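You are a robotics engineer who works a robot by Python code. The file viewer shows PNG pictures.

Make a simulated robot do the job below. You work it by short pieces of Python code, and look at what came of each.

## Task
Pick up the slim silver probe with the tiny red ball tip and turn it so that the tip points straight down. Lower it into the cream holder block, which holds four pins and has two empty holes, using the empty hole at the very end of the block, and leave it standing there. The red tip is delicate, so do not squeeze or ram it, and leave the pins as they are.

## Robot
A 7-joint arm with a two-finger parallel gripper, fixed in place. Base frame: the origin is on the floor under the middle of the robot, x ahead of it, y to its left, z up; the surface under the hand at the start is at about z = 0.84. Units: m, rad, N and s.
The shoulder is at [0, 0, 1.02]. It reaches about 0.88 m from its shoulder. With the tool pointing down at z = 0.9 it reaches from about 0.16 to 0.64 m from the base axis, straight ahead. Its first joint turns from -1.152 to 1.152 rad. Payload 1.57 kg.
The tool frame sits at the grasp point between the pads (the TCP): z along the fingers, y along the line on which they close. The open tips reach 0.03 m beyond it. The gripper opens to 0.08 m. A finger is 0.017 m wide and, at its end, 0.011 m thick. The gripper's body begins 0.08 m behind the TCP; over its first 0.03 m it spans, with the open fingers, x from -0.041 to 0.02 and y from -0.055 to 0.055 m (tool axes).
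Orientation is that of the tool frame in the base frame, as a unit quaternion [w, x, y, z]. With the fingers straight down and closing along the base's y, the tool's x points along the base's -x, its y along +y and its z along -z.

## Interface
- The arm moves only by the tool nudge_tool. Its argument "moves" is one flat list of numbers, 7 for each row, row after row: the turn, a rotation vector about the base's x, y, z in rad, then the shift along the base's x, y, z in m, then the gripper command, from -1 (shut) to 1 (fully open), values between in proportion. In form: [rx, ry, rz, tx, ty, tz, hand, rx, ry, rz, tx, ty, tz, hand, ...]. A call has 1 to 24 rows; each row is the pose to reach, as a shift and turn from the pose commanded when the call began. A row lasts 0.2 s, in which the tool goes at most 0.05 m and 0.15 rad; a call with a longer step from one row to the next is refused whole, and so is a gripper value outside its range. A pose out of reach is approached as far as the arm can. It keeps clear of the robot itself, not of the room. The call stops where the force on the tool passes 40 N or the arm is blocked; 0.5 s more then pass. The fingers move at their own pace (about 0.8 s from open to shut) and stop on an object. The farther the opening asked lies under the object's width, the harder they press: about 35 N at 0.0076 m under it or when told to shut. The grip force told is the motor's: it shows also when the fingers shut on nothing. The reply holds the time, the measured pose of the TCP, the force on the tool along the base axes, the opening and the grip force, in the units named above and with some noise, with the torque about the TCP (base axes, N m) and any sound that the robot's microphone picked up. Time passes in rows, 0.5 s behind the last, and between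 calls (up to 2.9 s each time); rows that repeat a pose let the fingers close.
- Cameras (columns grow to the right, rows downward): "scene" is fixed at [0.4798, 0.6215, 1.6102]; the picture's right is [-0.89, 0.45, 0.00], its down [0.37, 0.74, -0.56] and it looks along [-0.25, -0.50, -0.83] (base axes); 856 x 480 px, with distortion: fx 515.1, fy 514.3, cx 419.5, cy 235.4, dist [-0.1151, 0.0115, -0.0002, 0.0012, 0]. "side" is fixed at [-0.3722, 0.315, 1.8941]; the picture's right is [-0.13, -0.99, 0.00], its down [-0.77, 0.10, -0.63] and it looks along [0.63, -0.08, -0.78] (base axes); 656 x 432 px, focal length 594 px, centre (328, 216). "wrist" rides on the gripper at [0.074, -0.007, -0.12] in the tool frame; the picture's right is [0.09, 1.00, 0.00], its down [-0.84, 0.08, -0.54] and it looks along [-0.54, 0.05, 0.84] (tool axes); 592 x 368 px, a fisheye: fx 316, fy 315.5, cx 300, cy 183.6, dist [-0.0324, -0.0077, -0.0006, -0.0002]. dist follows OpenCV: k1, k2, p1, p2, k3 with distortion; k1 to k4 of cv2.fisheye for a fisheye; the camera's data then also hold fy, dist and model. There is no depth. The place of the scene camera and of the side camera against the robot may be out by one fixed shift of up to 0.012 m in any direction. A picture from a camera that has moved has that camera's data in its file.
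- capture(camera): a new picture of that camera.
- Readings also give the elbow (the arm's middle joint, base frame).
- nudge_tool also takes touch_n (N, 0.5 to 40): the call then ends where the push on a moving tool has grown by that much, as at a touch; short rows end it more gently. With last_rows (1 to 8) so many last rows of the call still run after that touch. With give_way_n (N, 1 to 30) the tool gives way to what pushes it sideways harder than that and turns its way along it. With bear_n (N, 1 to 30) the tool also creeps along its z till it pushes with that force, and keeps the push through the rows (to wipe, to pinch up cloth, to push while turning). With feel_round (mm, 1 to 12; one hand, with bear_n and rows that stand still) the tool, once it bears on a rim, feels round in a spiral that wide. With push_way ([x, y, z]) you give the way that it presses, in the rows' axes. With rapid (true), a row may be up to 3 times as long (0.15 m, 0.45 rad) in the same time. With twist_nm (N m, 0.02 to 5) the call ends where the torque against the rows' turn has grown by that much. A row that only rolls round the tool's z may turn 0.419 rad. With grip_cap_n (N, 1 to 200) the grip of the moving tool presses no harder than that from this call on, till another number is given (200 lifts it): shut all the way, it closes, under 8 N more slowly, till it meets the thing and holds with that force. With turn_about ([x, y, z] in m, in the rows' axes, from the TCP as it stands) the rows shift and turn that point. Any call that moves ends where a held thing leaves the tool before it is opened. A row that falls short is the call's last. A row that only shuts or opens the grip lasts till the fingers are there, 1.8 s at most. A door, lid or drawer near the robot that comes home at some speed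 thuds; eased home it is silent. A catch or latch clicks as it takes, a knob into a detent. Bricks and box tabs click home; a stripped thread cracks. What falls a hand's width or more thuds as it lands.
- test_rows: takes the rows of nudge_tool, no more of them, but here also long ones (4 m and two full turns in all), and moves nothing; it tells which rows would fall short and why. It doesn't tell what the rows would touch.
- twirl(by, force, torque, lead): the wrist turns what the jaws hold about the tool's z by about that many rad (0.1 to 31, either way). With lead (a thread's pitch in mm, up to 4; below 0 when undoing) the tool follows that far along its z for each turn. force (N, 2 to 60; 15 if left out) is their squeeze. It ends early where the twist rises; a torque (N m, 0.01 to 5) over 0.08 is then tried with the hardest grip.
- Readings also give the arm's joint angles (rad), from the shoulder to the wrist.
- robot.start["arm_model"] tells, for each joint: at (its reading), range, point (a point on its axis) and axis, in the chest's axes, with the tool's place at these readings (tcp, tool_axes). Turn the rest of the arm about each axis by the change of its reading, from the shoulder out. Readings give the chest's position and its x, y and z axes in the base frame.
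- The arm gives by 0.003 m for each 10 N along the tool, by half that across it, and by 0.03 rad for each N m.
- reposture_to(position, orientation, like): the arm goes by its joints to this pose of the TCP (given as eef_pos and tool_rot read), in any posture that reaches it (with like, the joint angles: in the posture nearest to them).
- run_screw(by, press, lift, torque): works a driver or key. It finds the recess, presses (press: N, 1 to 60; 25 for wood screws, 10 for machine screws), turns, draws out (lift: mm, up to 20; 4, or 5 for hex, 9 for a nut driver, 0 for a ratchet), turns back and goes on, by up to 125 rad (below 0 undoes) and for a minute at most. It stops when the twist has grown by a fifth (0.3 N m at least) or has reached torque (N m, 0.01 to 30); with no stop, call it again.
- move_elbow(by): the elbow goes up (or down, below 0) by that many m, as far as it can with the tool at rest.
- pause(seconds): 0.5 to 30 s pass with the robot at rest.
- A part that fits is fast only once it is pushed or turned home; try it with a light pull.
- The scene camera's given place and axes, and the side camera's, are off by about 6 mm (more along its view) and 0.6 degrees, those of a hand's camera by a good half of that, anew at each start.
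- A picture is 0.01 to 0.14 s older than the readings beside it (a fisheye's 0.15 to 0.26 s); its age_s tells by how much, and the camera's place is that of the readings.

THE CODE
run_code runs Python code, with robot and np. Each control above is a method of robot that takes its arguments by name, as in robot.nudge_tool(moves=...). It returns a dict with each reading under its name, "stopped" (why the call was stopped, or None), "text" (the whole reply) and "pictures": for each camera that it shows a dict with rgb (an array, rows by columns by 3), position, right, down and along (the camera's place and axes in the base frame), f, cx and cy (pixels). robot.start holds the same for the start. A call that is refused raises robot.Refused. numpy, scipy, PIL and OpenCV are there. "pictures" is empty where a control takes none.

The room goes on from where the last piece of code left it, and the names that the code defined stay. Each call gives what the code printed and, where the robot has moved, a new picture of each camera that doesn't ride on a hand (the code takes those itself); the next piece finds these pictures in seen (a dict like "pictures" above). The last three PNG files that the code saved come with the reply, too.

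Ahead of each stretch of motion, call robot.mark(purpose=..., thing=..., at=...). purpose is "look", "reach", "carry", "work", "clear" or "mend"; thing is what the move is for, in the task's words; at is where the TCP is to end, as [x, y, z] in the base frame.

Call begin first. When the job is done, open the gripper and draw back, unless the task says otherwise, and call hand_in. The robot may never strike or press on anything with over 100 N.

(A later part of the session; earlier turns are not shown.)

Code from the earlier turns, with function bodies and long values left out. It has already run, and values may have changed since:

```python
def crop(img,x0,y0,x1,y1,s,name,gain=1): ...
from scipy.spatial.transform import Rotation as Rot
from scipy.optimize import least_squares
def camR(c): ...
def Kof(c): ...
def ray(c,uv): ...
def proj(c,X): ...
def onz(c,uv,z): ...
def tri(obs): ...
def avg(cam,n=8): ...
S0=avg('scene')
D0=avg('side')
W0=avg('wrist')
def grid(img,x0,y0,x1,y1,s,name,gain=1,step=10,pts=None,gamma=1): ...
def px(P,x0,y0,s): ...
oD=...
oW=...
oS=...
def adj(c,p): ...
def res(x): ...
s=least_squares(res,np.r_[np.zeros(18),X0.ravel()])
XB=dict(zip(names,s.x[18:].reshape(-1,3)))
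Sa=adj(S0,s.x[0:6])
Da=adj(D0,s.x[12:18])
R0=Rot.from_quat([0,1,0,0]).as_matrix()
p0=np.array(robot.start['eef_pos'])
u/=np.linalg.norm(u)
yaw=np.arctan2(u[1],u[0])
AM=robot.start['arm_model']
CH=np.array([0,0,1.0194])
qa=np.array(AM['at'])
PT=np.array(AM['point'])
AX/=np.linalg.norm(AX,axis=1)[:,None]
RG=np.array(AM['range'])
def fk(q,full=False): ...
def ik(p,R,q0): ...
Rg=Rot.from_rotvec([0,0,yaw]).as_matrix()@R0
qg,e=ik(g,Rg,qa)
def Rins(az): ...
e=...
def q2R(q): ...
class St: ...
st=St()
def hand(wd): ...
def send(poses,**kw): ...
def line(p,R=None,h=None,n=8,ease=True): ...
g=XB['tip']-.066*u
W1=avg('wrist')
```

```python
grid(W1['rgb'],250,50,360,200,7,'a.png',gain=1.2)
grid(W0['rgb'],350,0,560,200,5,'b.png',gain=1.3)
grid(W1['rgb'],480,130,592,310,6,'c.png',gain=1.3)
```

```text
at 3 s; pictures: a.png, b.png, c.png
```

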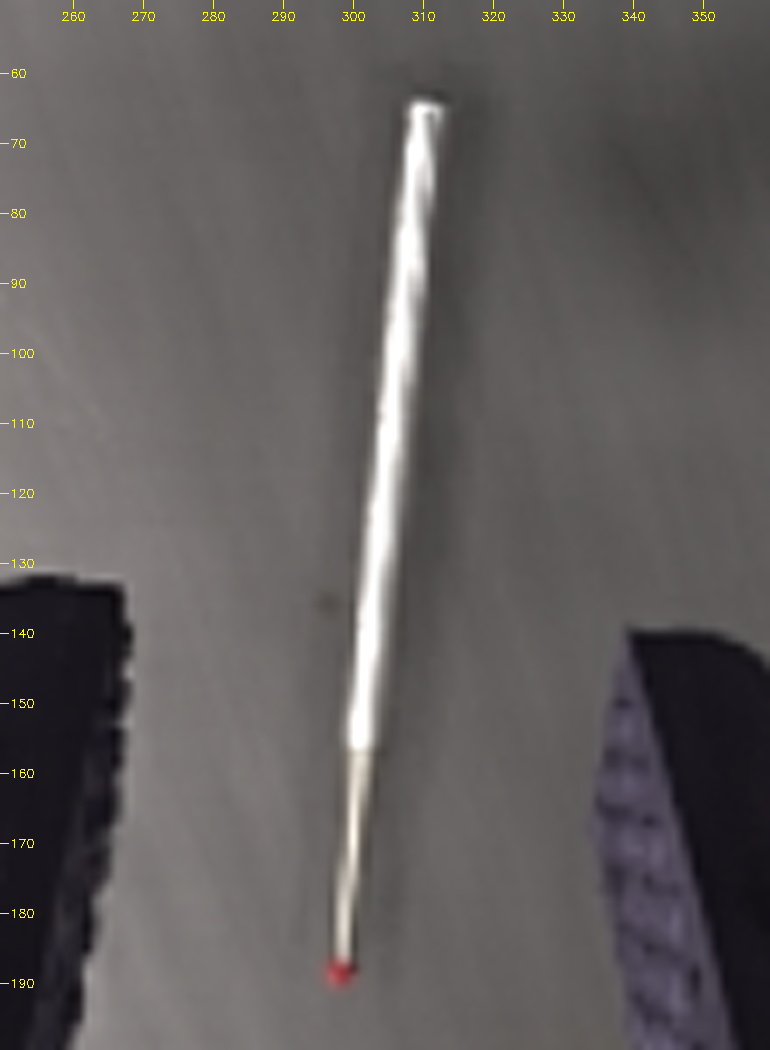

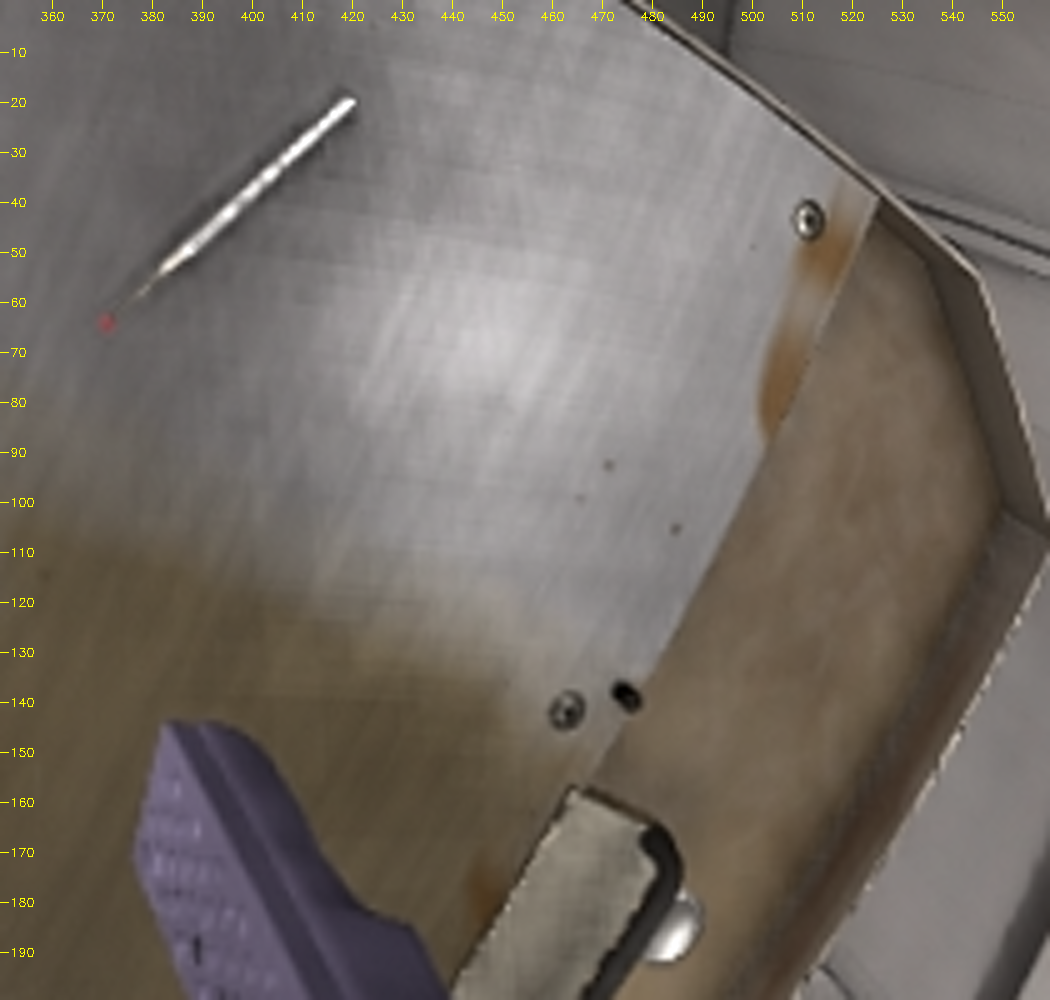

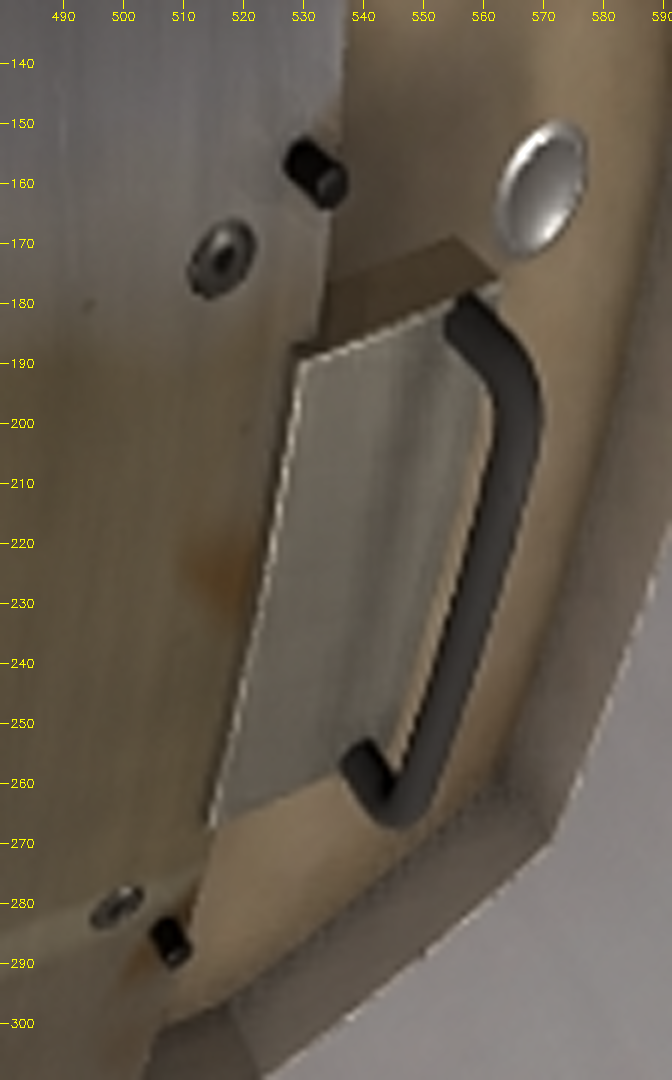

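```python
def blob(c,uv,rad=4,dark=True):
    im=c['rgb'].mean(2); x,y=np.round(uv).astype(int)
    for _ in range(2):
        sub=im[y-rad:y+rad+1,x-rad:x+rad+1]; bg=np.median(np.r_[sub[0],sub[-1],sub[:,0],sub[:,-1]])
        wv=(bg-sub) if dark else (sub-bg); wv=np.clip(wv-.25*wv.max(),0,None)
        yy,xx=np.mgrid[y-rad:y+rad+1,x-rad:x+rad+1]; o=np.array([(wv*xx).sum(),(wv*yy).sum()])/wv.sum(); x,y=np.round(o).astype(int)
    return o
def red(c,uv,rad=4):
    im=c['rgb']; im=im[...,0]-.5*(im[...,1]+im[...,2]); x,y=np.round(uv).astype(int)
    sub=im[y-rad:y+rad+1,x-rad:x+rad+1]; wv=sub-np.median(sub); wv=np.clip(wv-.3*wv.max(),0,None)
    yy,xx=np.mgrid[y-rad:y+rad+1,x-rad:x+rad+1]; return np.array([(wv*xx).sum(),(wv*yy).sum()])/wv.sum()
oW1=dict(tip=red(W1,(298,188.5)),end=px((428,103),250,50,7),F=px((689,557),0,0,2.2),pl=blob(W1,px((395,572),0,0,2.2),5),q=blob(W1,px((373,552),0,0,2.2),6),
  J=px((223,258),480,130,6),I=px((306,133),0,0,2.2),s1=blob(W1,px((1077,221),0,0,2.2)),s2=blob(W1,px((1149,221),0,0,2.2)),s3=blob(W1,px((1072,260),0,0,2.2)))
oW.update(J=px((567,710),350,0,5),s1=blob(W0,px((608,465),350,0,5),3),s2=blob(W0,px((676,529),350,0,5),3),s3=blob(W0,px((580,498),350,0,5),3),tip=red(W0,oW['tip']),end=px((352,99),350,0,5))
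for k in ('h1','h2','pl','q'):
    oW[k]=blob(W0,oW[k],4); oS[k]=blob(S0,oS[k],3); oD[k]=blob(D0,oD[k],2 if k[0]=='h' else 3)
oS['I']=px((1074,423),180,180,3); oD['J']=px((291,530),0,0,2)
oS['tip']=red(S0,oS['tip'],3);oD['tip']=red(D0,oD['tip'],3)
views=[('S',S0,oS),('D',D0,oD),('W',W0,oW),('W',W1,oW1)]
def wadj(c,m,e=np.zeros(6)):
    R=camR(c); return adj(c,np.r_[R@m[:3]+e[:3],R@m[3:]+e[3:]])
def BA(views,extra=None,verbose=True):
    names=sorted({k for _,_,o in views for k in o if sum(k in v[2] for v in views)>1})
    X0=np.array([tri([(c,o[k]) for _,c,o in views if k in o])[0] for k in names])
    nv=len(views); n0=18+6*nv
    def cams(x):
        return [adj(c,x[0:6]) if t=='S' else adj(c,x[6:12]) if t=='D' else wadj(c,x[12:18],x[18+6*i:24+6*i]) for i,(t,c,o) in enumerate(views)]
    def res(x):
        X=x[n0:].reshape(-1,3);r=[]
        for cc,(t,c,o) in zip(cams(x),views):
            idx=[j for j,k in enumerate(names) if k in o]
            r.append(((proj(cc,X[idx])-np.array([o[names[j]] for j in idx]))/.3).ravel())
        r+=[x[0:3]/.006,x[3:6]/.007,x[6:9]/.006,x[9:12]/.007,x[12:15]/.002,x[15:18]/.004]
        e=x[18:n0].reshape(-1,6); r+=[(e[:,:3]/.0004).ravel(),(e[:,3:]/.0015).ravel()]
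        if extra: r.append(extra(dict(zip(names,X)),x))
        return np.concatenate(r)
    s=least_squares(res,np.r_[np.zeros(n0),X0.ravel()],x_scale=.001,loss='soft_l1',f_scale=2)
    X=dict(zip(names,s.x[n0:].reshape(-1,3))); C=cams(s.x)
    cov=np.linalg.inv(s.jac.T@s.jac); sd=np.sqrt(np.diag(cov))[n0:].reshape(-1,3)
    if verbose:
        print('cost',s.cost);print(s.x[:18].reshape(3,6).round(4))
        for j,k in enumerate(names): print(k,X[k].round(4),(sd[j]*1e3).round(1),[np.round(proj(cc,X[k])[0]-o[k],1).tolist() for cc,(t,c,o) in zip(C,views) if k in o])
    return X,C,s.x
XB,CB,xB=BA(views)
d=XB['tip']-XB['end'];print(np.linalg.norm(d),np.arctan2(d[1],d[0]))
```

```text
cost 8.182751810489762
[[-0.004   0.0036  0.0069 -0.0002  0.0007 -0.0022]
 [-0.0023  0.0023  0.0056  0.0006 -0.0038  0.0023]
 [-0.0001  0.0014  0.0029  0.0018  0.0009  0.0013]]
A [0.4847 0.3793 0.8483] [1.5 1.4 3. ] [[-0.1, -0.0], [-0.0, -0.1], [0.0, -0.1]]
B [0.4957 0.3098 0.8491] [1.6 1.4 3. ] [[0.1, 0.1], [0.1, -0.2], [-0.0, -0.1]]
C [0.4528 0.2537 0.848 ] [1.7 1.5 3. ] [[0.2, 0.1], [0.2, 0.1], [0.0, 0.2]]
D [0.3369 0.283  0.8474] [1.6 1.4 2.9] [[-0.0, 0.0], [-0.1, 0.0], [-0.0, -0.0]]
E [0.3257 0.3526 0.8476] [1.5 1.4 2.8] [[0.1, -0.1], [0.2, 0.2], [0.1, 0.2]]
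F [0.3689 0.4087 0.8471] [1.5 1.3 2.7] [[-0.0, -0.1], [0.2, 0.1], [0.2, 0.1], [-0.0, -0.0]]
G [0.4251 0.045  0.8486] [2.1 2.  3.3] [[0.0, 0.0], [0.0, 0.0], [-0.0, 0.0]]
H [0.2614 0.0865 0.8474] [2.  1.8 3.1] [[-0.1, 0.0], [-0.1, 0.0], [-0.0, -0.1]]
I [0.1453 0.399  0.8477] [1.8 1.8 3.2] [[-0.1, 0.2], [-0.1, -0.0]]
J [0.3966 0.6188 0.8458] [1.7 1.6 3. ] [[-0.2, 0.2], [0.0, 0.0], [-0.1, 0.1]]
end [0.221  0.4967 0.8495] [1.5 1.4 2.7] [[0.1, 0.0], [-0.1, 0.0], [-0.0, 0.0]]
h1 [0.4678 0.1403 0.8784] [1.9 1.7 3.1] [[-0.1, -0.1], [0.0, -0.1], [0.1, -0.1]]
h2 [0.438  0.1404 0.8781] [1.9 1.7 3.1] [[-0.1, -0.0], [-0.0, -0.1], [0.1, -0.1]]
p1 [0.4083 0.1401 0.8777] [1.9 1.8 3.2] [[0.0, 0.0], [-0.0, 0.0]]
p2 [0.3784 0.14   0.8767] [1.8 1.8 3.2] [[-0.0, -0.0], [0.0, -0.0]]
p3 [0.3481 0.1406 0.8767] [1.8 1.8 3.2] [[-0.0, -0.0], [0.0, -0.0]]
p4 [0.3184 0.1404 0.877 ] [1.8 1.7 3. ] [[-0.0, 0.0], [-0.2, 0.1], [-0.1, -0.0]]
pl [0.285  0.3292 0.8877] [1.5 1.3 2.6] [[0.0, -0.2], [0.1, -0.1], [0.0, -0.1], [0.1, -0.0]]
q [0.2731 0.3292 0.8875] [1.5 1.4 2.6] [[0.0, 0.1], [-0.1, -0.1], [-0.1, -0.0], [-0.0, -0.0]]
s1 [0.3119 0.6076 0.8457] [1.7 1.6 3.1] [[-0.1, -0.1], [0.1, 0.0]]
s2 [0.3277 0.6412 0.8444] [1.7 1.8 3.2] [[-0.0, -0.0], [0.0, -0.0]]
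s3 [0.3248 0.6002 0.8461] [1.6 1.5 3.1] [[-0.1, -0.0], [0.0, 0.0]]
tip [0.2986 0.4371 0.8496] [1.4 1.3 2.7] [[-0.0, 0.0], [-0.1, -0.0], [0.0, 0.0], [-0.1, -0.0]]
0.09788863870939794 -0.6546965670123626
at 3 s; pictures: none, as the robot has not moved
```

```python
u=XB['tip']-XB['end'];u[2]=0;u/=np.linalg.norm(u);yaw=np.arctan2(u[1],u[0])
Rg=Rot.from_rotvec([0,0,yaw]).as_matrix()@R0
g=XB['tip']-.071*u
print(robot.test_rows(moves=[*Rot.from_matrix(Rg@st.R.T).as_rotvec(),*(np.r_[g[:2],.87]-st.p),0])['text'])
pt=np.array(st.r['eef_pos']);Rt=q2R(st.r['tool_rot'])
for uv in ((267.3,133),(339.3,139.5)):
    for c in (W1,CB[3]):
        d=Rt.T@ray(c,uv);o=Rt.T@(c['position']-pt); print((o+d*(.03-o[2])/d[2]).round(4))
robot.mark(purpose='reach',thing='silver probe',at=[float(g[0]),float(g[1]),0.877])
r=send(line([g[0],g[1],.886],Rg,hand(.018),n=5))
W2=avg('wrist')
grid(W2['rgb'],180,20,420,260,4.5,'a.png',step=20,gain=1.3,pts=proj(wadj(W2,xB[12:18]),[XB[k] for k in ('tip','end')]))
```

```text
every row is in reach
[ 0.0056 -0.0179  0.03  ]
[ 0.0039 -0.0176  0.03  ]
[0.0054 0.0202 0.03  ]
[0.0037 0.0201 0.03  ]
time_s: 4.4
eef_pos: [0.2402, 0.4807, 0.8868]
tool_rot: [0.001, 0.323, 0.946, -0.001]
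ft_force: [-0.2, 0.1, -0.2]
wrist_torque: [0.0, -0.02, 0.0]
gripper_width: 0.0181
grasp_force: 0.0
joint angles: [-1.108, 0.677, 0.265, 1.234, -0.003, 0.965, 1.766]
elbow: [0.1249, 0.2539, 1.2486]
joints allow a turn about the tool's z of: [1.222, -4.712]
chest position: [0.0001, -0.0002, 1.0194]
chest axes: [[1.0, 0.0, 0.0], [0.0, 1.0, 0.0], [0.0, 0.0, 1.0]]
at 4 s; pictures: scene, side, a.png
```

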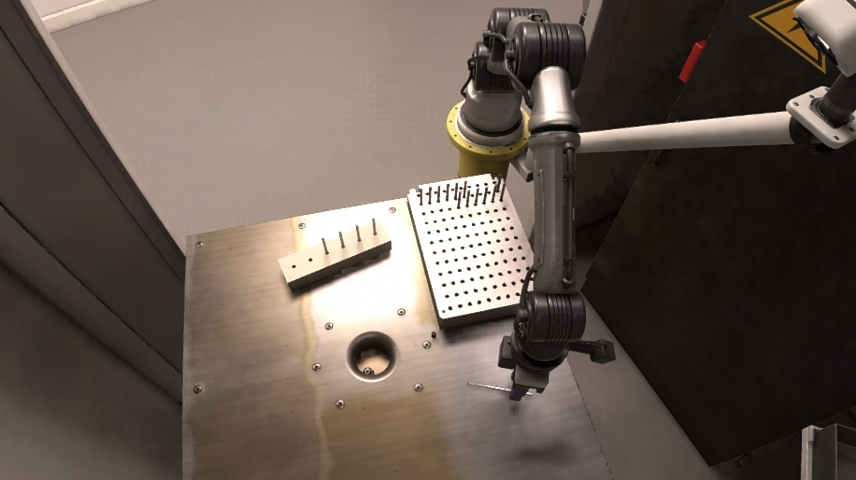

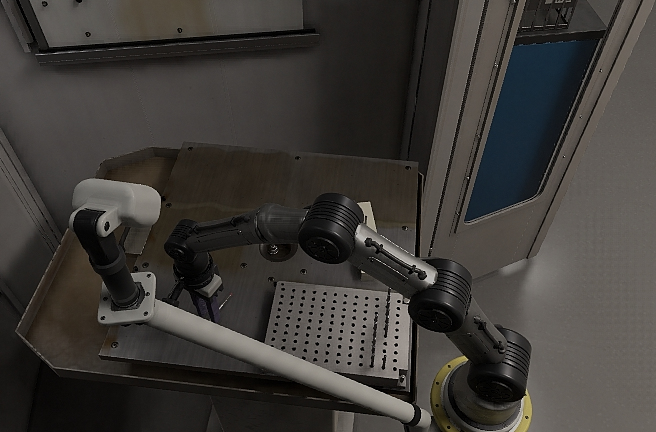

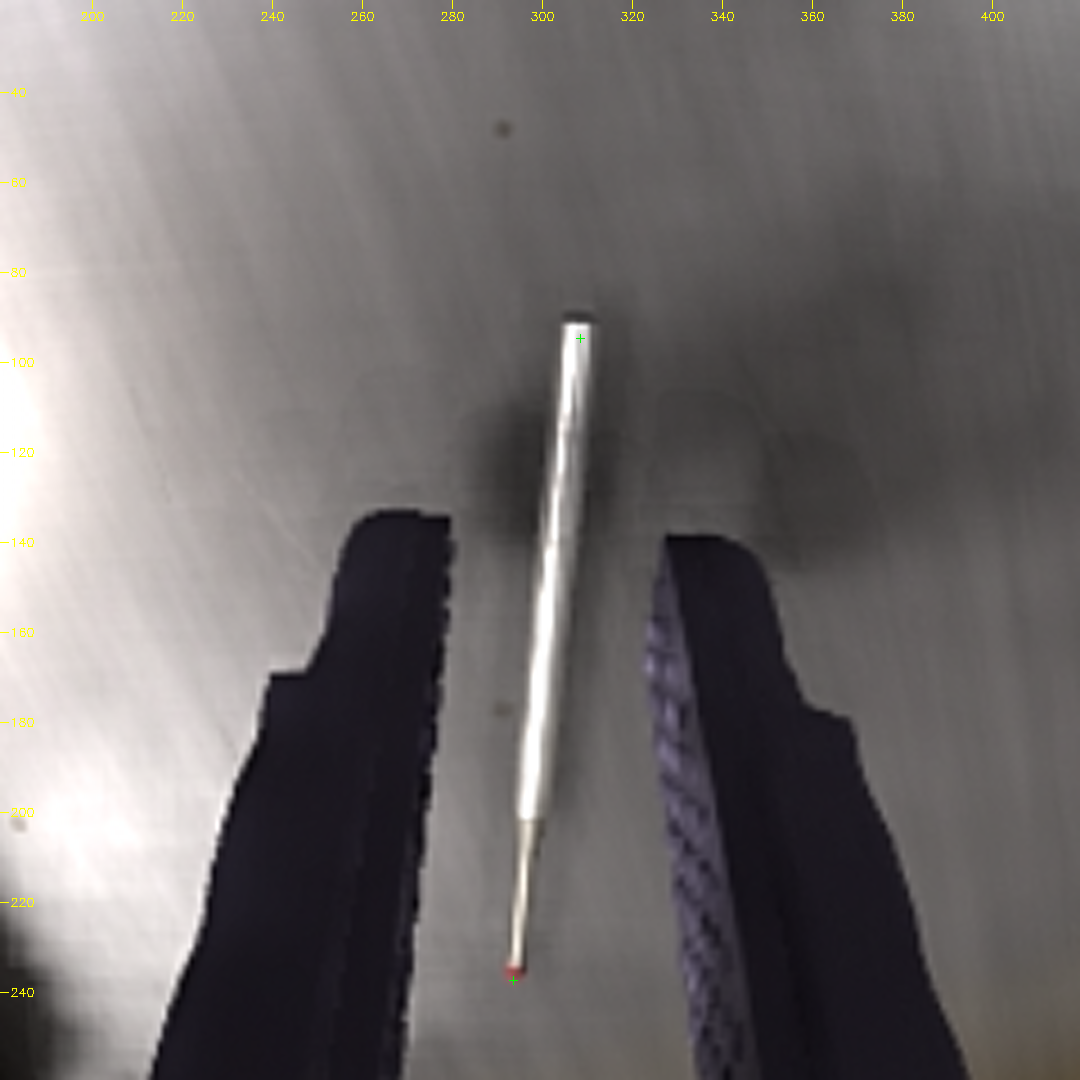

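```python
grid(W2['rgb'],200,110,420,340,5,'a.png',step=20,gain=1.5,gamma=.55)
oW2=dict(tip=red(W2,px((514,971),180,20,4.5)),end=px((578,321),180,20,4.5),d1=blob(W2,px((503,129),180,20,4.5),5),d2=blob(W2,px((503,710),180,20,4.5),4))
oW1.update(d1=blob(W1,px((655,69),0,0,2.2),4),d2=blob(W1,px((328,603),250,50,7),3))
grid(W2['rgb'],0,0,592,368,2.2,'b.png',step=50,gain=1.2,pts=proj(wadj(W2,xB[12:18]),[XB[k] for k in ('tip','end','I','J','s1','s2','s3','pl','q','F')]))
pt=np.array(st.r['eef_pos']);Rt=q2R(st.r['tool_rot'])
print(robot.capture(camera='wrist')['text'])
```

```text
taken
at 4 s; pictures: a.png, b.png
```

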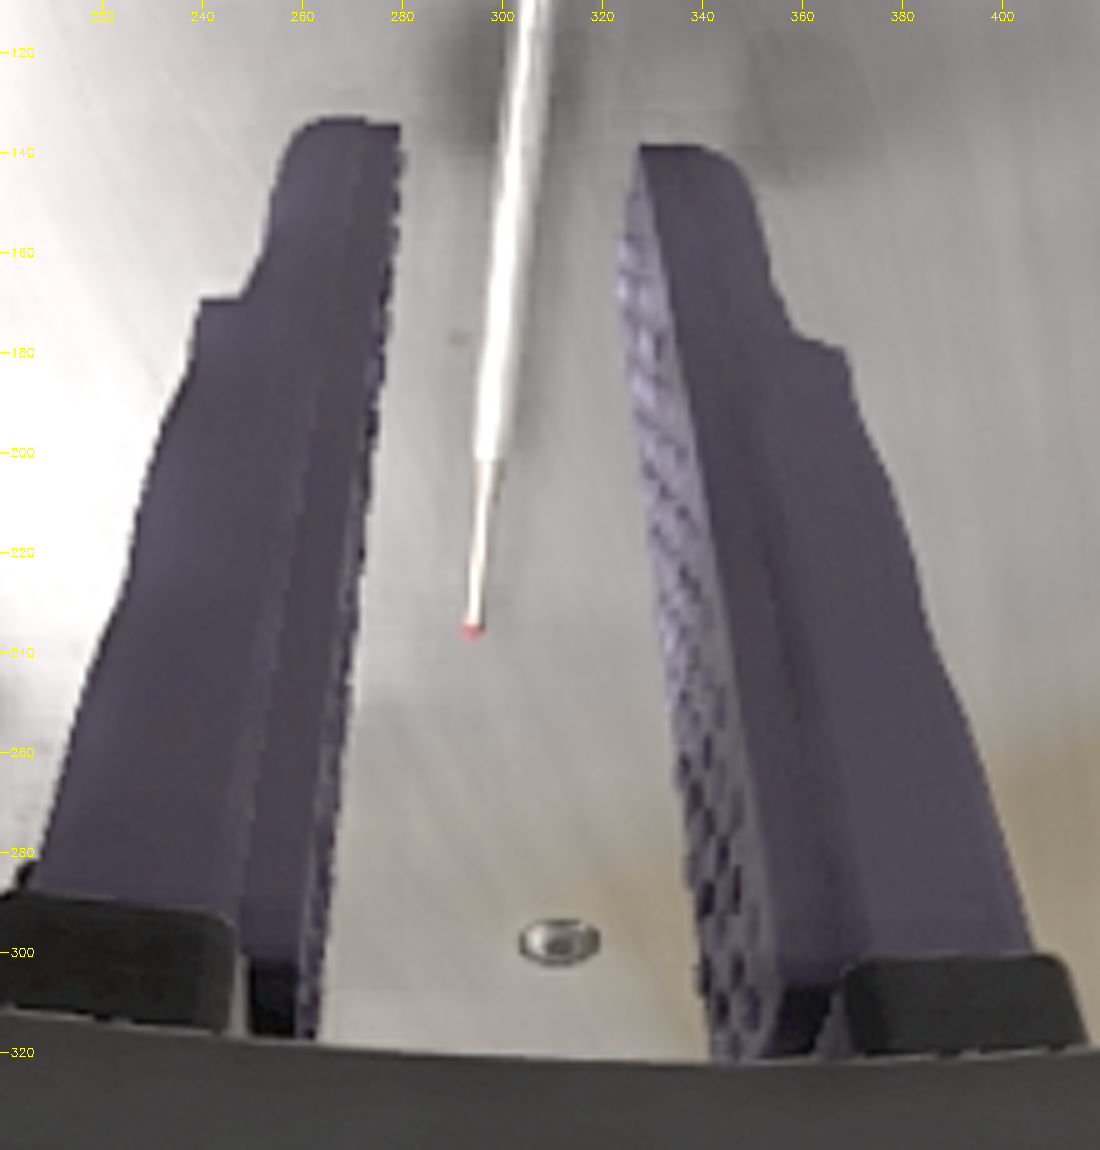

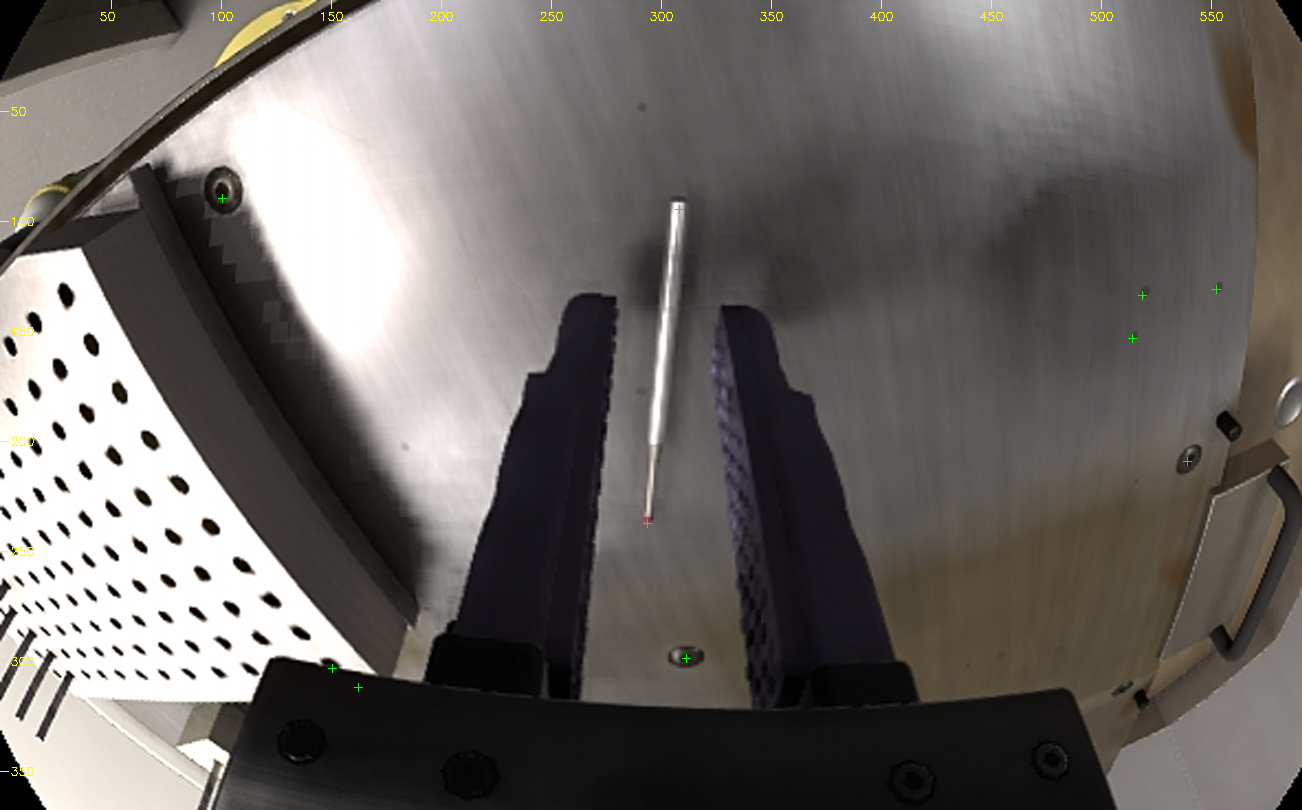

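```python
oW2.update(I=px((222,190),0,0,2.2),J=px((1189,459),0,0,2.2),F=px((560,943),200,110,5),s1=blob(W2,px((1145,290),0,0,2.2)),s2=blob(W2,px((1218,286),0,0,2.2)),s3=blob(W2,px((1135,335),0,0,2.2)))
views=[('S',S0,oS),('D',D0,oD),('W',W0,oW),('W',W1,oW1),('W',W2,oW2)]
XB,CB,xB=BA(views)
c=CB[4]
def intool(c,uv,ax,val,pt,Rt):
    d=Rt.T@ray(c,uv);o=Rt.T@(c['position']-pt); return o+d*(val-o[ax])/d[ax]
print('cam in tool',Rt.T@(W2['position']-pt),Rt.T@(c['position']-pt))
for P_ in ((401,126),(390,300),(350,600),(300,970),(640,146),(675,320),(735,640),(783,985)):
    print(P_,intool(c,px(P_,200,110,5),0,.0085,pt,Rt).round(4))
for P_ in ((617,280),(660,650),(710,1050)):
    print(P_,intool(c,px(P_,200,110,5),0,-.0085,pt,Rt).round(4))
for k in ('tip','end'): print(k,(Rt.T@(XB[k]-pt)).round(4))
```

```text
cost 15.229291154036302
[[-0.0045  0.0046  0.0063 -0.0002  0.0009 -0.0014]
 [-0.0022  0.0025  0.0055  0.0011 -0.0033  0.0025]
 [ 0.0004  0.0018  0.0032  0.004   0.0013  0.0013]]
A [0.4842 0.3802 0.8477] [1.5 1.4 2.9] [[-0.1, -0.0], [-0.1, -0.1], [0.0, -0.1]]
B [0.4952 0.3107 0.8484] [1.6 1.4 3. ] [[0.1, 0.1], [0.1, -0.1], [-0.0, -0.0]]
C [0.4524 0.2546 0.8474] [1.7 1.4 3. ] [[0.2, 0.1], [0.2, 0.1], [0.0, 0.2]]
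D [0.3365 0.2838 0.8469] [1.6 1.4 2.9] [[-0.0, -0.0], [-0.1, 0.0], [-0.0, -0.0]]
E [0.3253 0.3534 0.8472] [1.5 1.3 2.8] [[0.1, -0.1], [0.1, 0.2], [0.1, 0.2]]
F [0.3685 0.4097 0.8468] [1.4 1.3 2.7] [[-0.0, -0.1], [0.1, 0.1], [0.2, 0.2], [0.1, 0.1], [-0.2, -0.2]]
G [0.4249 0.0458 0.8479] [2.1 1.9 3.3] [[0.1, 0.0], [0.0, 0.0], [-0.0, 0.1]]
H [0.2611 0.0872 0.8468] [2.  1.7 3.1] [[-0.1, -0.0], [-0.0, 0.0], [-0.0, -0.0]]
I [0.1445 0.3992 0.8459] [1.7 1.7 2.9] [[-0.2, 0.2], [-0.1, -0.2], [-0.0, 0.1]]
J [0.3956 0.6191 0.8465] [1.7 1.5 2.8] [[-0.1, 0.1], [0.1, -0.0], [-0.0, 0.2], [-0.1, -0.1]]
d1 [0.1972 0.5021 0.8446] [1.6 1.4 5.6] [[0.1, 0.0], [-0.1, -0.0]]
d2 [0.2611 0.4607 0.8458] [1.7 1.5 3.3] [[-0.1, -0.0], [0.1, 0.0]]
end [0.2204 0.4975 0.8489] [1.5 1.4 2.7] [[0.2, 0.1], [-0.2, -0.0], [-0.2, -0.3], [0.2, 0.3]]
h1 [0.4676 0.1412 0.8777] [1.9 1.6 3.1] [[-0.1, -0.1], [-0.0, -0.1], [0.1, -0.1]]
h2 [0.4377 0.1412 0.8774] [1.9 1.6 3.1] [[-0.1, -0.0], [-0.0, -0.1], [0.0, -0.1]]
p1 [0.408  0.141  0.8771] [1.9 1.7 3.2] [[0.0, 0.0], [-0.0, 0.0]]
p2 [0.3781 0.1408 0.8761] [1.8 1.7 3.2] [[-0.0, -0.0], [0.0, -0.0]]
p3 [0.3479 0.1413 0.8761] [1.8 1.7 3.2] [[-0.0, -0.0], [0.0, -0.0]]
p4 [0.3181 0.1411 0.8764] [1.8 1.6 3. ] [[-0.1, 0.0], [-0.1, 0.1], [-0.1, -0.0]]
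pl [0.2846 0.33   0.8871] [1.5 1.3 2.6] [[0.0, -0.2], [0.1, -0.1], [0.0, -0.1], [0.1, -0.0]]
q [0.2727 0.33   0.887 ] [1.5 1.3 2.6] [[0.0, 0.1], [-0.0, -0.0], [-0.1, -0.0], [0.0, 0.0]]
s1 [0.3111 0.608  0.8463] [1.6 1.5 2.9] [[-0.1, -0.1], [0.0, 0.0], [0.0, -0.0]]
s2 [0.3267 0.6413 0.8455] [1.6 1.6 2.9] [[0.0, -0.0], [0.0, 0.1], [-0.0, -0.1]]
s3 [0.3242 0.601  0.8463] [1.6 1.5 2.8] [[-0.0, 0.0], [0.0, -0.1], [-0.0, 0.1]]
tip [0.2981 0.4379 0.8494] [1.4 1.3 2.6] [[-0.0, -0.0], [-0.1, -0.0], [-0.0, 0.1], [-0.1, 0.0], [0.0, -0.0]]
cam in tool [ 0.0741436  -0.00815535 -0.12127863] [ 0.0702664  -0.00732801 -0.11946306]
(401, 126) [ 0.0085 -0.0111  0.0189]
(390, 300) [ 0.0085 -0.0102 -0.0142]
(350, 600) [ 0.0085 -0.0105 -0.0493]
(300, 970) [ 0.0085 -0.0111 -0.0762]
(640, 146) [0.0085 0.0119 0.0189]
(675, 320) [ 0.0085  0.0121 -0.0138]
(735, 640) [ 0.0085  0.0124 -0.0507]
(783, 985) [ 0.0085  0.012  -0.0759]
(617, 280) [-0.0085  0.0121  0.0225]
(660, 650) [-0.0085  0.0119 -0.0333]
(710, 1050) [-0.0085  0.0123 -0.0689]
tip [-0.0719  0.0016  0.0376]
end [0.026  0.0012 0.0378]
at 4 s; pictures: none, as the robot has not moved
```

```python
r=send(line(st.p+[0,0,-.024],n=16,ease=False),touch_n=2.5)
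print(r['stopped'])
W3=avg('wrist')
grid(W3['rgb'],180,60,420,300,4.5,'a.png',step=20,gain=1.3,gamma=.7,pts=proj(wadj(W3,xB[12:18]),[XB[k] for k in ('tip','end')]))
```

```text
time_s: 7.6
eef_pos: [0.2425, 0.4797, 0.8694]
tool_rot: [0.001, 0.323, 0.946, -0.002]
ft_force: [0.0, 0.4, 0.1]
wrist_torque: [0.0, 0.02, 0.02]
gripper_width: 0.018
grasp_force: 0.0
joint angles: [-1.105, 0.7, 0.279, 1.232, -0.003, 0.934, 1.765]
elbow: [0.1296, 0.2588, 1.2433]
joints allow a turn about the tool's z of: [1.222, -4.712]
chest position: [0.0001, -0.0002, 1.0194]
chest axes: [[1.0, 0.0, 0.0], [0.0, 1.0, 0.0], [0.0, 0.0, 1.0]]
stopped in row 13: the force on the tool changed by as much as was asked; the commanded pose now lies on the row's line, as far along as the tool got
stopped in row 13: the force on the tool changed by as much as was asked; the commanded pose now lies on the row's line, as far along as the tool got
at 8 s; pictures: scene, side, a.png
```

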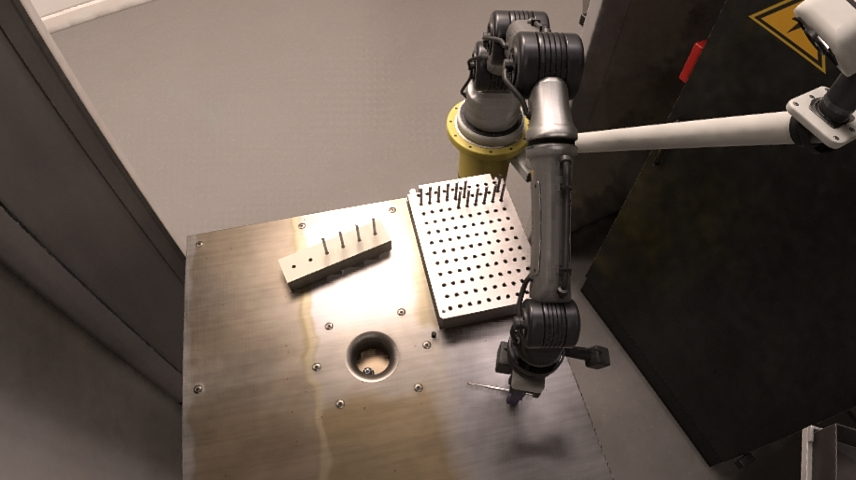

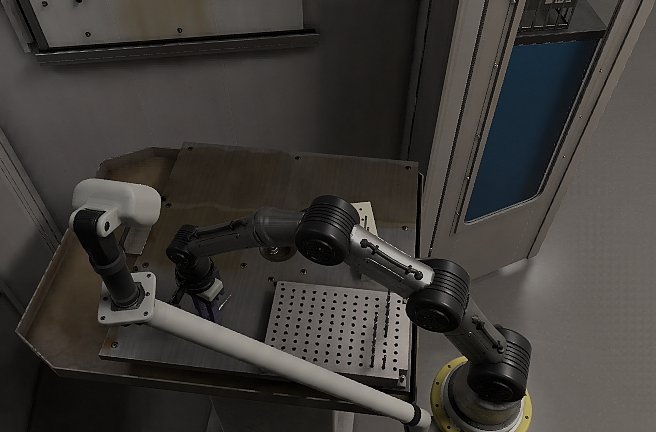

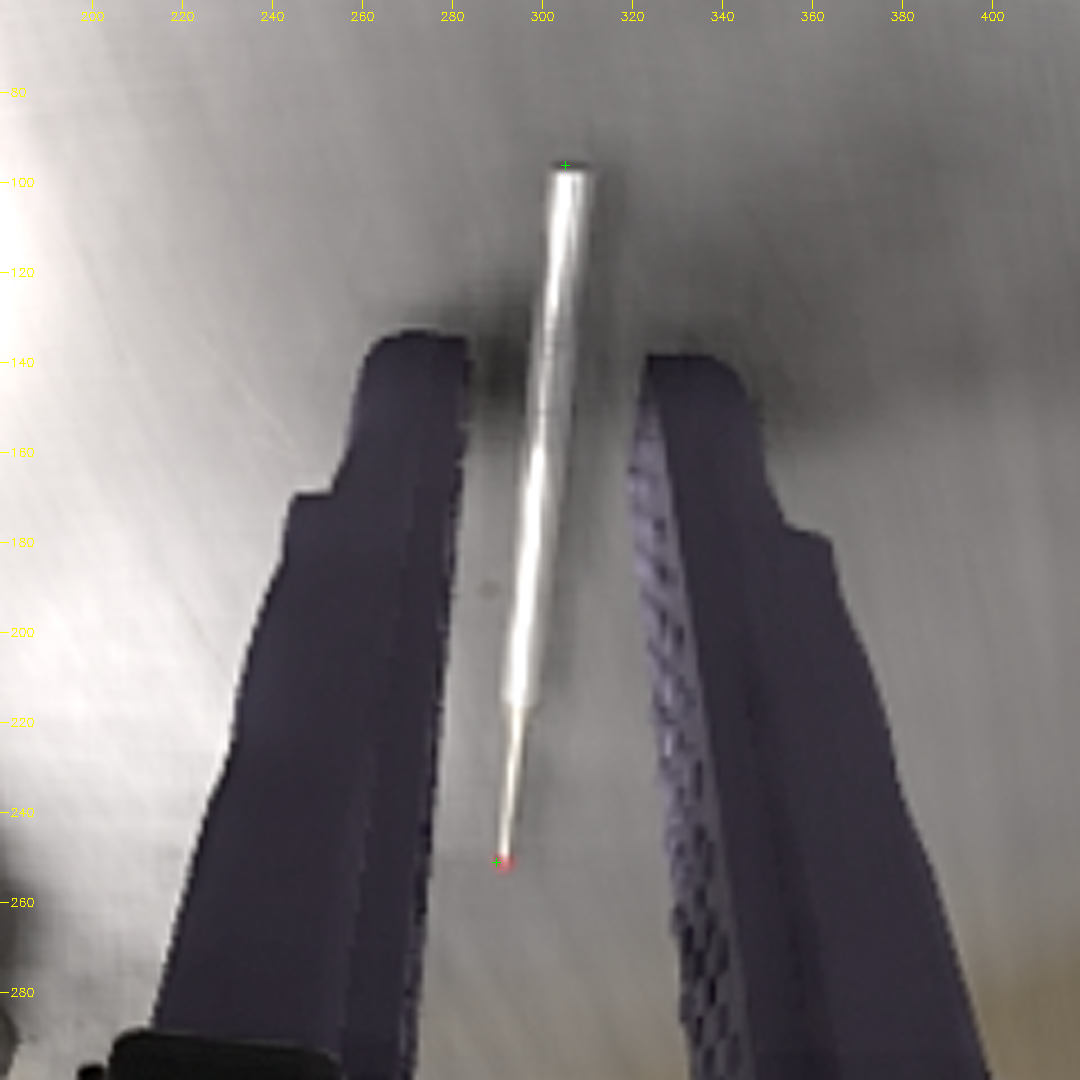

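```python
W3b=avg('wrist'); print(W3b['position'],W3['position'],W3b['age_s'],np.abs(W3b['rgb']-W3['rgb']).mean())
r_=robot.capture(camera='wrist');print(r_.keys())
print(red(W3,(291.4,251)),red(W3b,(291.4,251)))
grid(W3b['rgb'],0,0,592,368,2.2,'b.png',step=50,gain=1.2,pts=proj(wadj(W3b,xB[12:18]),[XB[k] for k in ('tip','end','I','J','s1','s2','s3','F','d1','d2')]))
grid(W3b['rgb'],260,85,350,265,6,'a.png',step=10,gain=1)
```

```text
[0.1802 0.52   0.9906] [0.1802 0.52   0.9906] 0.188 2.4424593
dict_keys(['stopped', 'text', 'taken', 'pictures'])
[291.43511662 251.35449833] [291.42180186 251.35514514]
at 8 s; pictures: b.png, a.png
```

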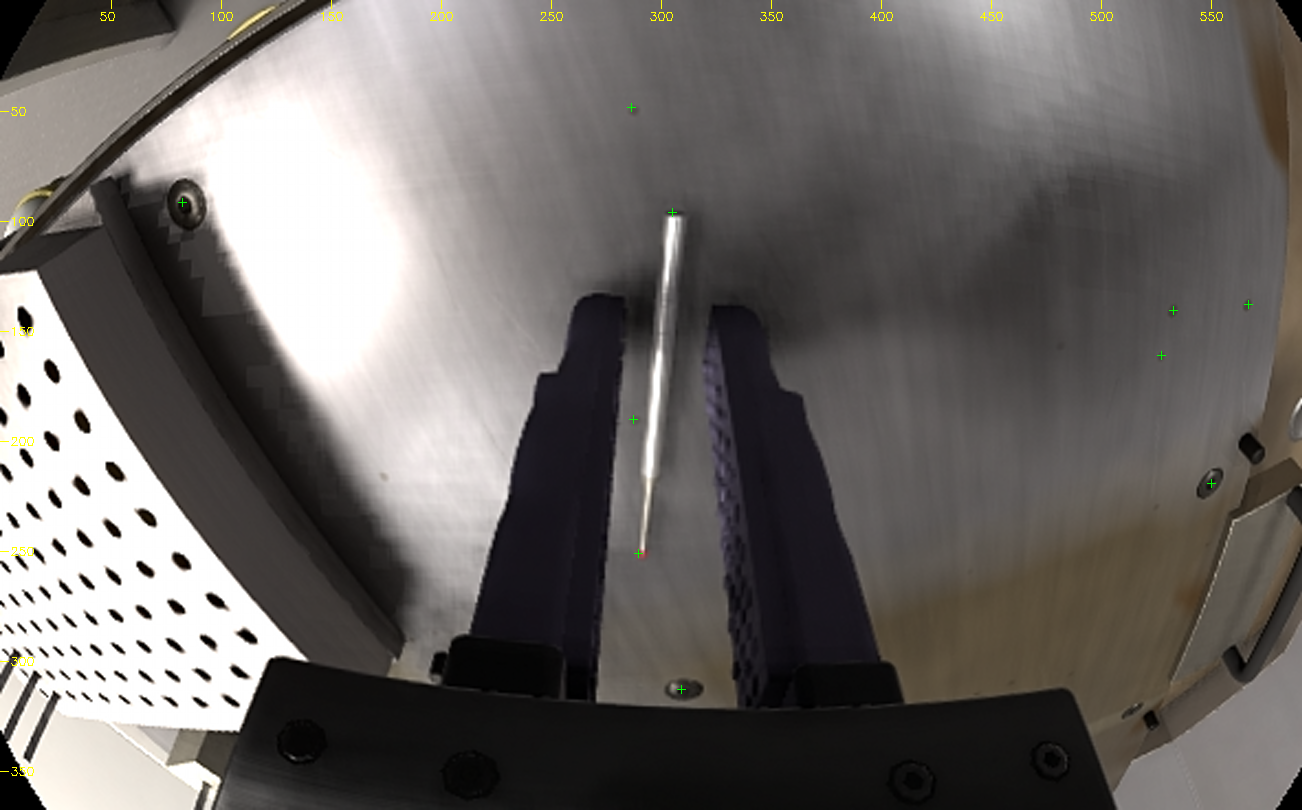

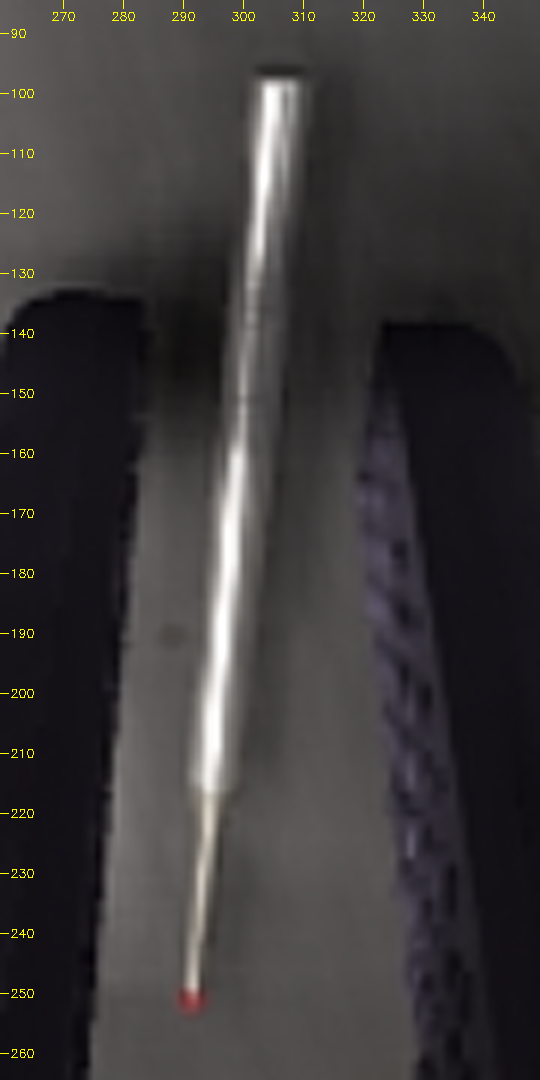

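```python
W3=W3b
oW3=dict(tip=red(W3,(291.4,251)),end=px((282,76),260,85,6),d1=blob(W3,px((633,108),0,0,2.2),5),d2=blob(W3,px((172,635),260,85,6),4),I=px((186,205),0,0,2.2),J=px((1210,483),0,0,2.2),F=px((684,689),0,0,2.2),
 s1=blob(W3,px((1173,310),0,0,2.2)),s2=blob(W3,px((1248,304),0,0,2.2)),s3=blob(W3,px((1161,355),0,0,2.2)))
views=[('S',S0,oS),('D',D0,oD),('W',W0,oW),('W',W1,oW1),('W',W3,oW3)]
XB,CB,xB=BA(views)
pt3=np.array(st.r['eef_pos']);Rt3=q2R(st.r['tool_rot'])
for k in ('tip','end'): print(k,(Rt3.T@(XB[k]-pt3)).round(4))
for uv in ((283.5,134.5),(323.3,138.5),(319,165)):
    print(uv,intool(CB[4],uv,2,.03,pt3,Rt3).round(4),intool(CB[4],uv,2,.023,pt3,Rt3).round(4))
```

```text
cost 12.646516386906722
[[-0.0039  0.0042  0.0074 -0.0005  0.0001 -0.002 ]
 [-0.0036  0.0021  0.0067  0.0006 -0.0039  0.0022]
 [-0.0003  0.0012  0.003   0.0019  0.0007  0.0014]]
A [0.4853 0.3791 0.8473] [1.5 1.3 2.8] [[-0.1, -0.0], [-0.0, -0.1], [0.0, -0.1]]
B [0.4963 0.3095 0.8481] [1.6 1.4 2.9] [[0.1, 0.1], [0.1, -0.2], [-0.0, -0.1]]
C [0.4533 0.2533 0.847 ] [1.6 1.4 2.9] [[0.2, 0.1], [0.2, 0.1], [0.0, 0.2]]
D [0.3372 0.2826 0.8464] [1.6 1.3 2.8] [[-0.0, -0.0], [-0.1, 0.0], [-0.0, -0.0]]
E [0.326  0.3524 0.8466] [1.5 1.3 2.7] [[0.1, -0.1], [0.2, 0.2], [0.1, 0.2]]
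F [0.3693 0.4087 0.8462] [1.4 1.3 2.6] [[-0.0, -0.0], [0.1, 0.0], [0.2, 0.2], [0.1, 0.1], [-0.2, -0.1]]
G [0.4256 0.0441 0.8476] [2.1 1.8 3.2] [[0.0, 0.0], [0.0, 0.0], [-0.0, 0.0]]
H [0.2616 0.0857 0.8464] [2.  1.7 3. ] [[-0.1, -0.0], [-0.1, 0.0], [-0.0, -0.0]]
I [0.145  0.3984 0.8457] [1.6 1.6 2.7] [[-0.2, 0.1], [0.1, -0.0], [-0.1, -0.0]]
J [0.3968 0.6189 0.8453] [1.6 1.4 2.7] [[-0.2, 0.1], [0.1, -0.0], [-0.1, 0.2], [0.0, -0.1]]
d1 [0.1975 0.5013 0.8437] [1.5 1.4 4.8] [[0.1, 0.0], [-0.0, -0.0]]
d2 [0.2616 0.4597 0.8447] [1.6 1.4 2.9] [[-0.2, -0.0], [0.2, 0.0]]
end [0.2209 0.4968 0.8477] [1.4 1.3 2.6] [[0.1, 0.1], [-0.2, -0.1], [-0.1, -0.3], [0.1, 0.3]]
h1 [0.4684 0.1396 0.8775] [1.9 1.6 3. ] [[-0.1, -0.1], [0.0, -0.1], [0.1, -0.1]]
h2 [0.4385 0.1397 0.8771] [1.8 1.6 3. ] [[-0.1, -0.0], [-0.0, -0.1], [0.1, -0.1]]
p1 [0.4087 0.1395 0.8767] [1.8 1.6 3.1] [[0.0, 0.0], [-0.0, 0.0]]
p2 [0.3788 0.1393 0.8758] [1.8 1.7 3.1] [[-0.0, -0.0], [0.0, -0.0]]
p3 [0.3485 0.1399 0.8757] [1.8 1.7 3.1] [[-0.0, -0.0], [0.0, -0.0]]
p4 [0.3187 0.1397 0.876 ] [1.8 1.5 2.9] [[-0.0, 0.0], [-0.2, 0.1], [-0.1, -0.0]]
pl [0.2852 0.3289 0.8867] [1.5 1.3 2.5] [[0.0, -0.2], [0.1, -0.1], [0.0, -0.1], [0.2, -0.0]]
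q [0.2732 0.3289 0.8866] [1.5 1.3 2.5] [[0.1, 0.0], [-0.0, -0.1], [-0.1, -0.0], [0.0, 0.0]]
s1 [0.3122 0.6079 0.8446] [1.5 1.4 2.7] [[-0.1, -0.0], [-0.0, 0.0], [0.1, -0.0]]
s2 [0.3277 0.6413 0.8439] [1.6 1.5 2.8] [[0.0, -0.0], [-0.0, 0.1], [-0.0, -0.1]]
s3 [0.3253 0.6007 0.8447] [1.5 1.4 2.7] [[-0.1, 0.0], [-0.1, -0.1], [0.1, 0.0]]
tip [0.2989 0.4371 0.8487] [1.4 1.3 2.5] [[-0.0, 0.0], [-0.1, -0.0], [0.0, 0.1], [0.1, 0.0], [-0.2, -0.0]]
tip [-0.0706  0.0008  0.021 ]
end [0.0276 0.0003 0.0216]
(283.5, 134.5) [ 0.0039 -0.0091  0.03  ] [ 0.0071 -0.009   0.023 ]
(323.3, 138.5) [0.0036 0.0117 0.03  ] [0.0067 0.0108 0.023 ]
(319, 165) [-0.0125  0.0113  0.03  ] [-0.0086  0.0105  0.023 ]
at 8 s; pictures: none, as the robot has not moved
```

```python
r=send([(st.p.copy(),st.R.copy(),-1.0)],grip_cap_n=20)
W4=avg('wrist')
grid(W4['rgb'],240,70,360,280,5,'a.png',step=10,gain=1.2,gamma=.8)
```

```text
time_s: 8.3
eef_pos: [0.2425, 0.4798, 0.8695]
tool_rot: [0.001, 0.323, 0.946, -0.001]
ft_force: [-0.3, 0.6, -0.4]
mean force: [0.09, 0.16, 0.28]
wrist_torque: [0.01, -0.04, -0.01]
gripper_width: 0.0038
grasp_force: 12.8
joint angles: [-1.105, 0.7, 0.278, 1.23, -0.003, 0.934, 1.765]
elbow: [0.1296, 0.2588, 1.2433]
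joints allow a turn about the tool's z of: [1.222, -4.712]
chest position: [0.0001, -0.0002, 1.0194]
chest axes: [[1.0, 0.0, 0.0], [0.0, 1.0, 0.0], [0.0, 0.0, 1.0]]
at 8 s; pictures: scene, side, a.png
```

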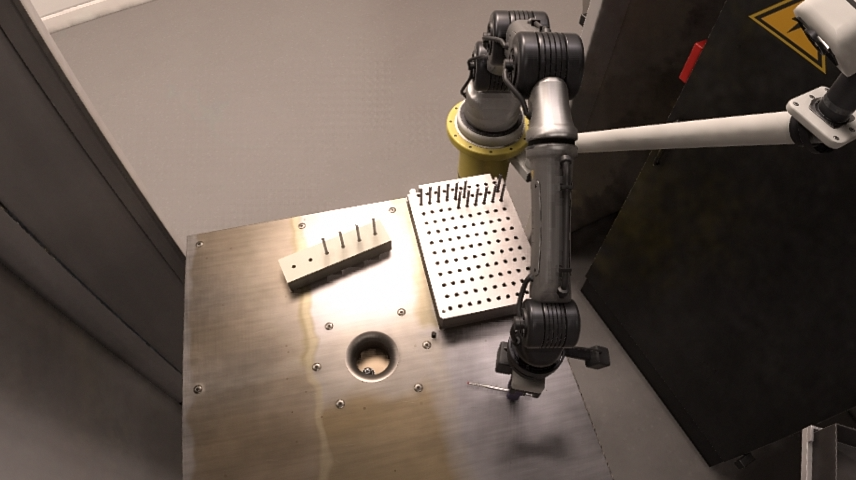

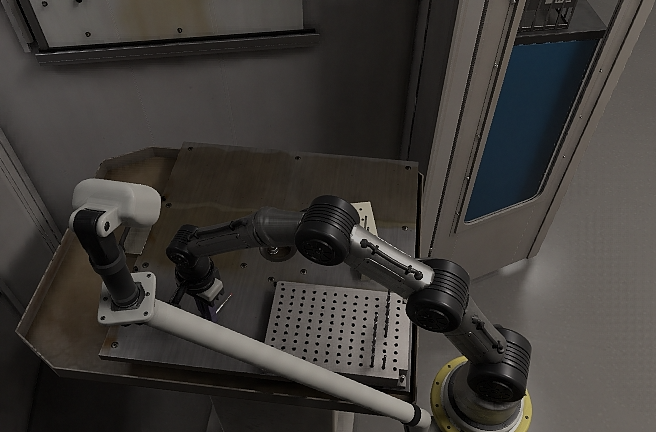

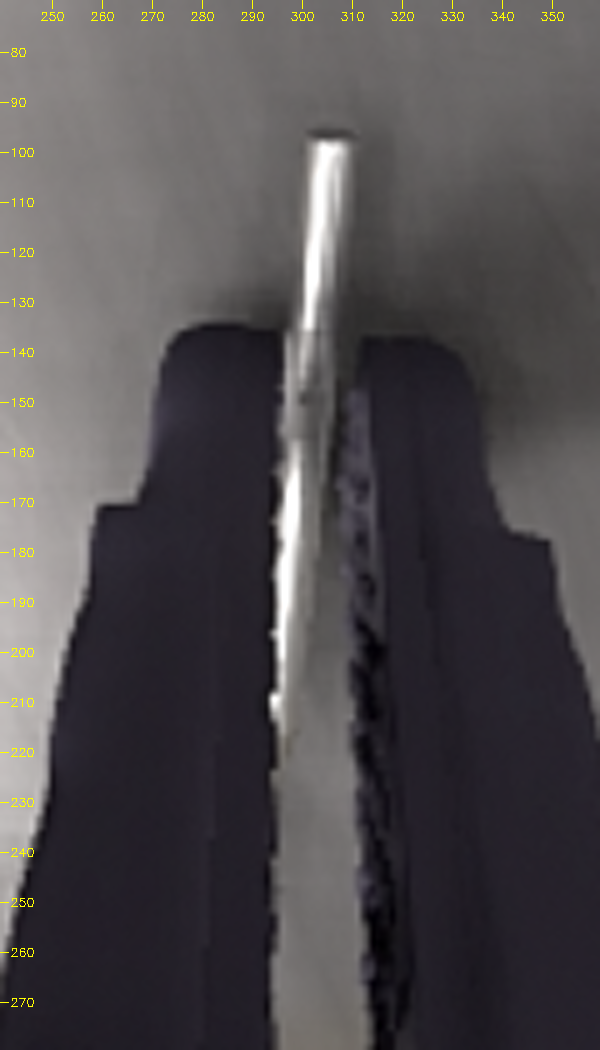

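```python
Ri=Rins(np.radians(80))
tipT=Rt3.T@(XB['tip']-pt3); tipT[1]=0.001
pin=XB['h1']-Ri@tipT
robot.mark(purpose='carry',thing='silver probe',at=[float(pin[0]),float(pin[1]),float(pin[2]-.02)])
r=send(line(st.p+[.004,-.004,.06],n=5))
W5=avg('wrist');S5=avg('scene');D5=avg('side')
grid(W5['rgb'],240,70,360,280,5,'a.png',step=10,gain=1.2,gamma=.8)
pt=np.array(r['eef_pos']);Rt=q2R(r['tool_rot'])
endT=Rt3.T@(XB['end']-pt3)
grid(S5['rgb'],450,340,570,420,8,'b.png',pts=proj(CB[0],[pt+Rt@tipT,pt+Rt@endT]))
grid(D5['rgb'],170,250,270,330,9,'c.png',gain=2,pts=proj(CB[1],[pt+Rt@tipT,pt+Rt@endT]))
```

```text
time_s: 10.0
eef_pos: [0.245, 0.4756, 0.9314]
tool_rot: [0.001, 0.323, 0.946, -0.001]
ft_force: [-0.1, 0.3, 0.8]
wrist_torque: [0.03, 0.01, -0.01]
gripper_width: 0.0
grasp_force: 27.1
joint angles: [-1.094, 0.632, 0.227, 1.222, -0.003, 1.061, 1.752]
elbow: [0.1231, 0.2393, 1.2687]
joints allow a turn about the tool's z of: [1.222, -4.712]
chest position: [0.0001, -0.0002, 1.0194]
chest axes: [[1.0, 0.0, 0.0], [0.0, 1.0, 0.0], [0.0, 0.0, 1.0]]
heard: thud
stopped in row 5: the held thing left the tool; the commanded pose is now the measured one
at 10 s; pictures: scene, side, a.png, b.png, c.png
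```

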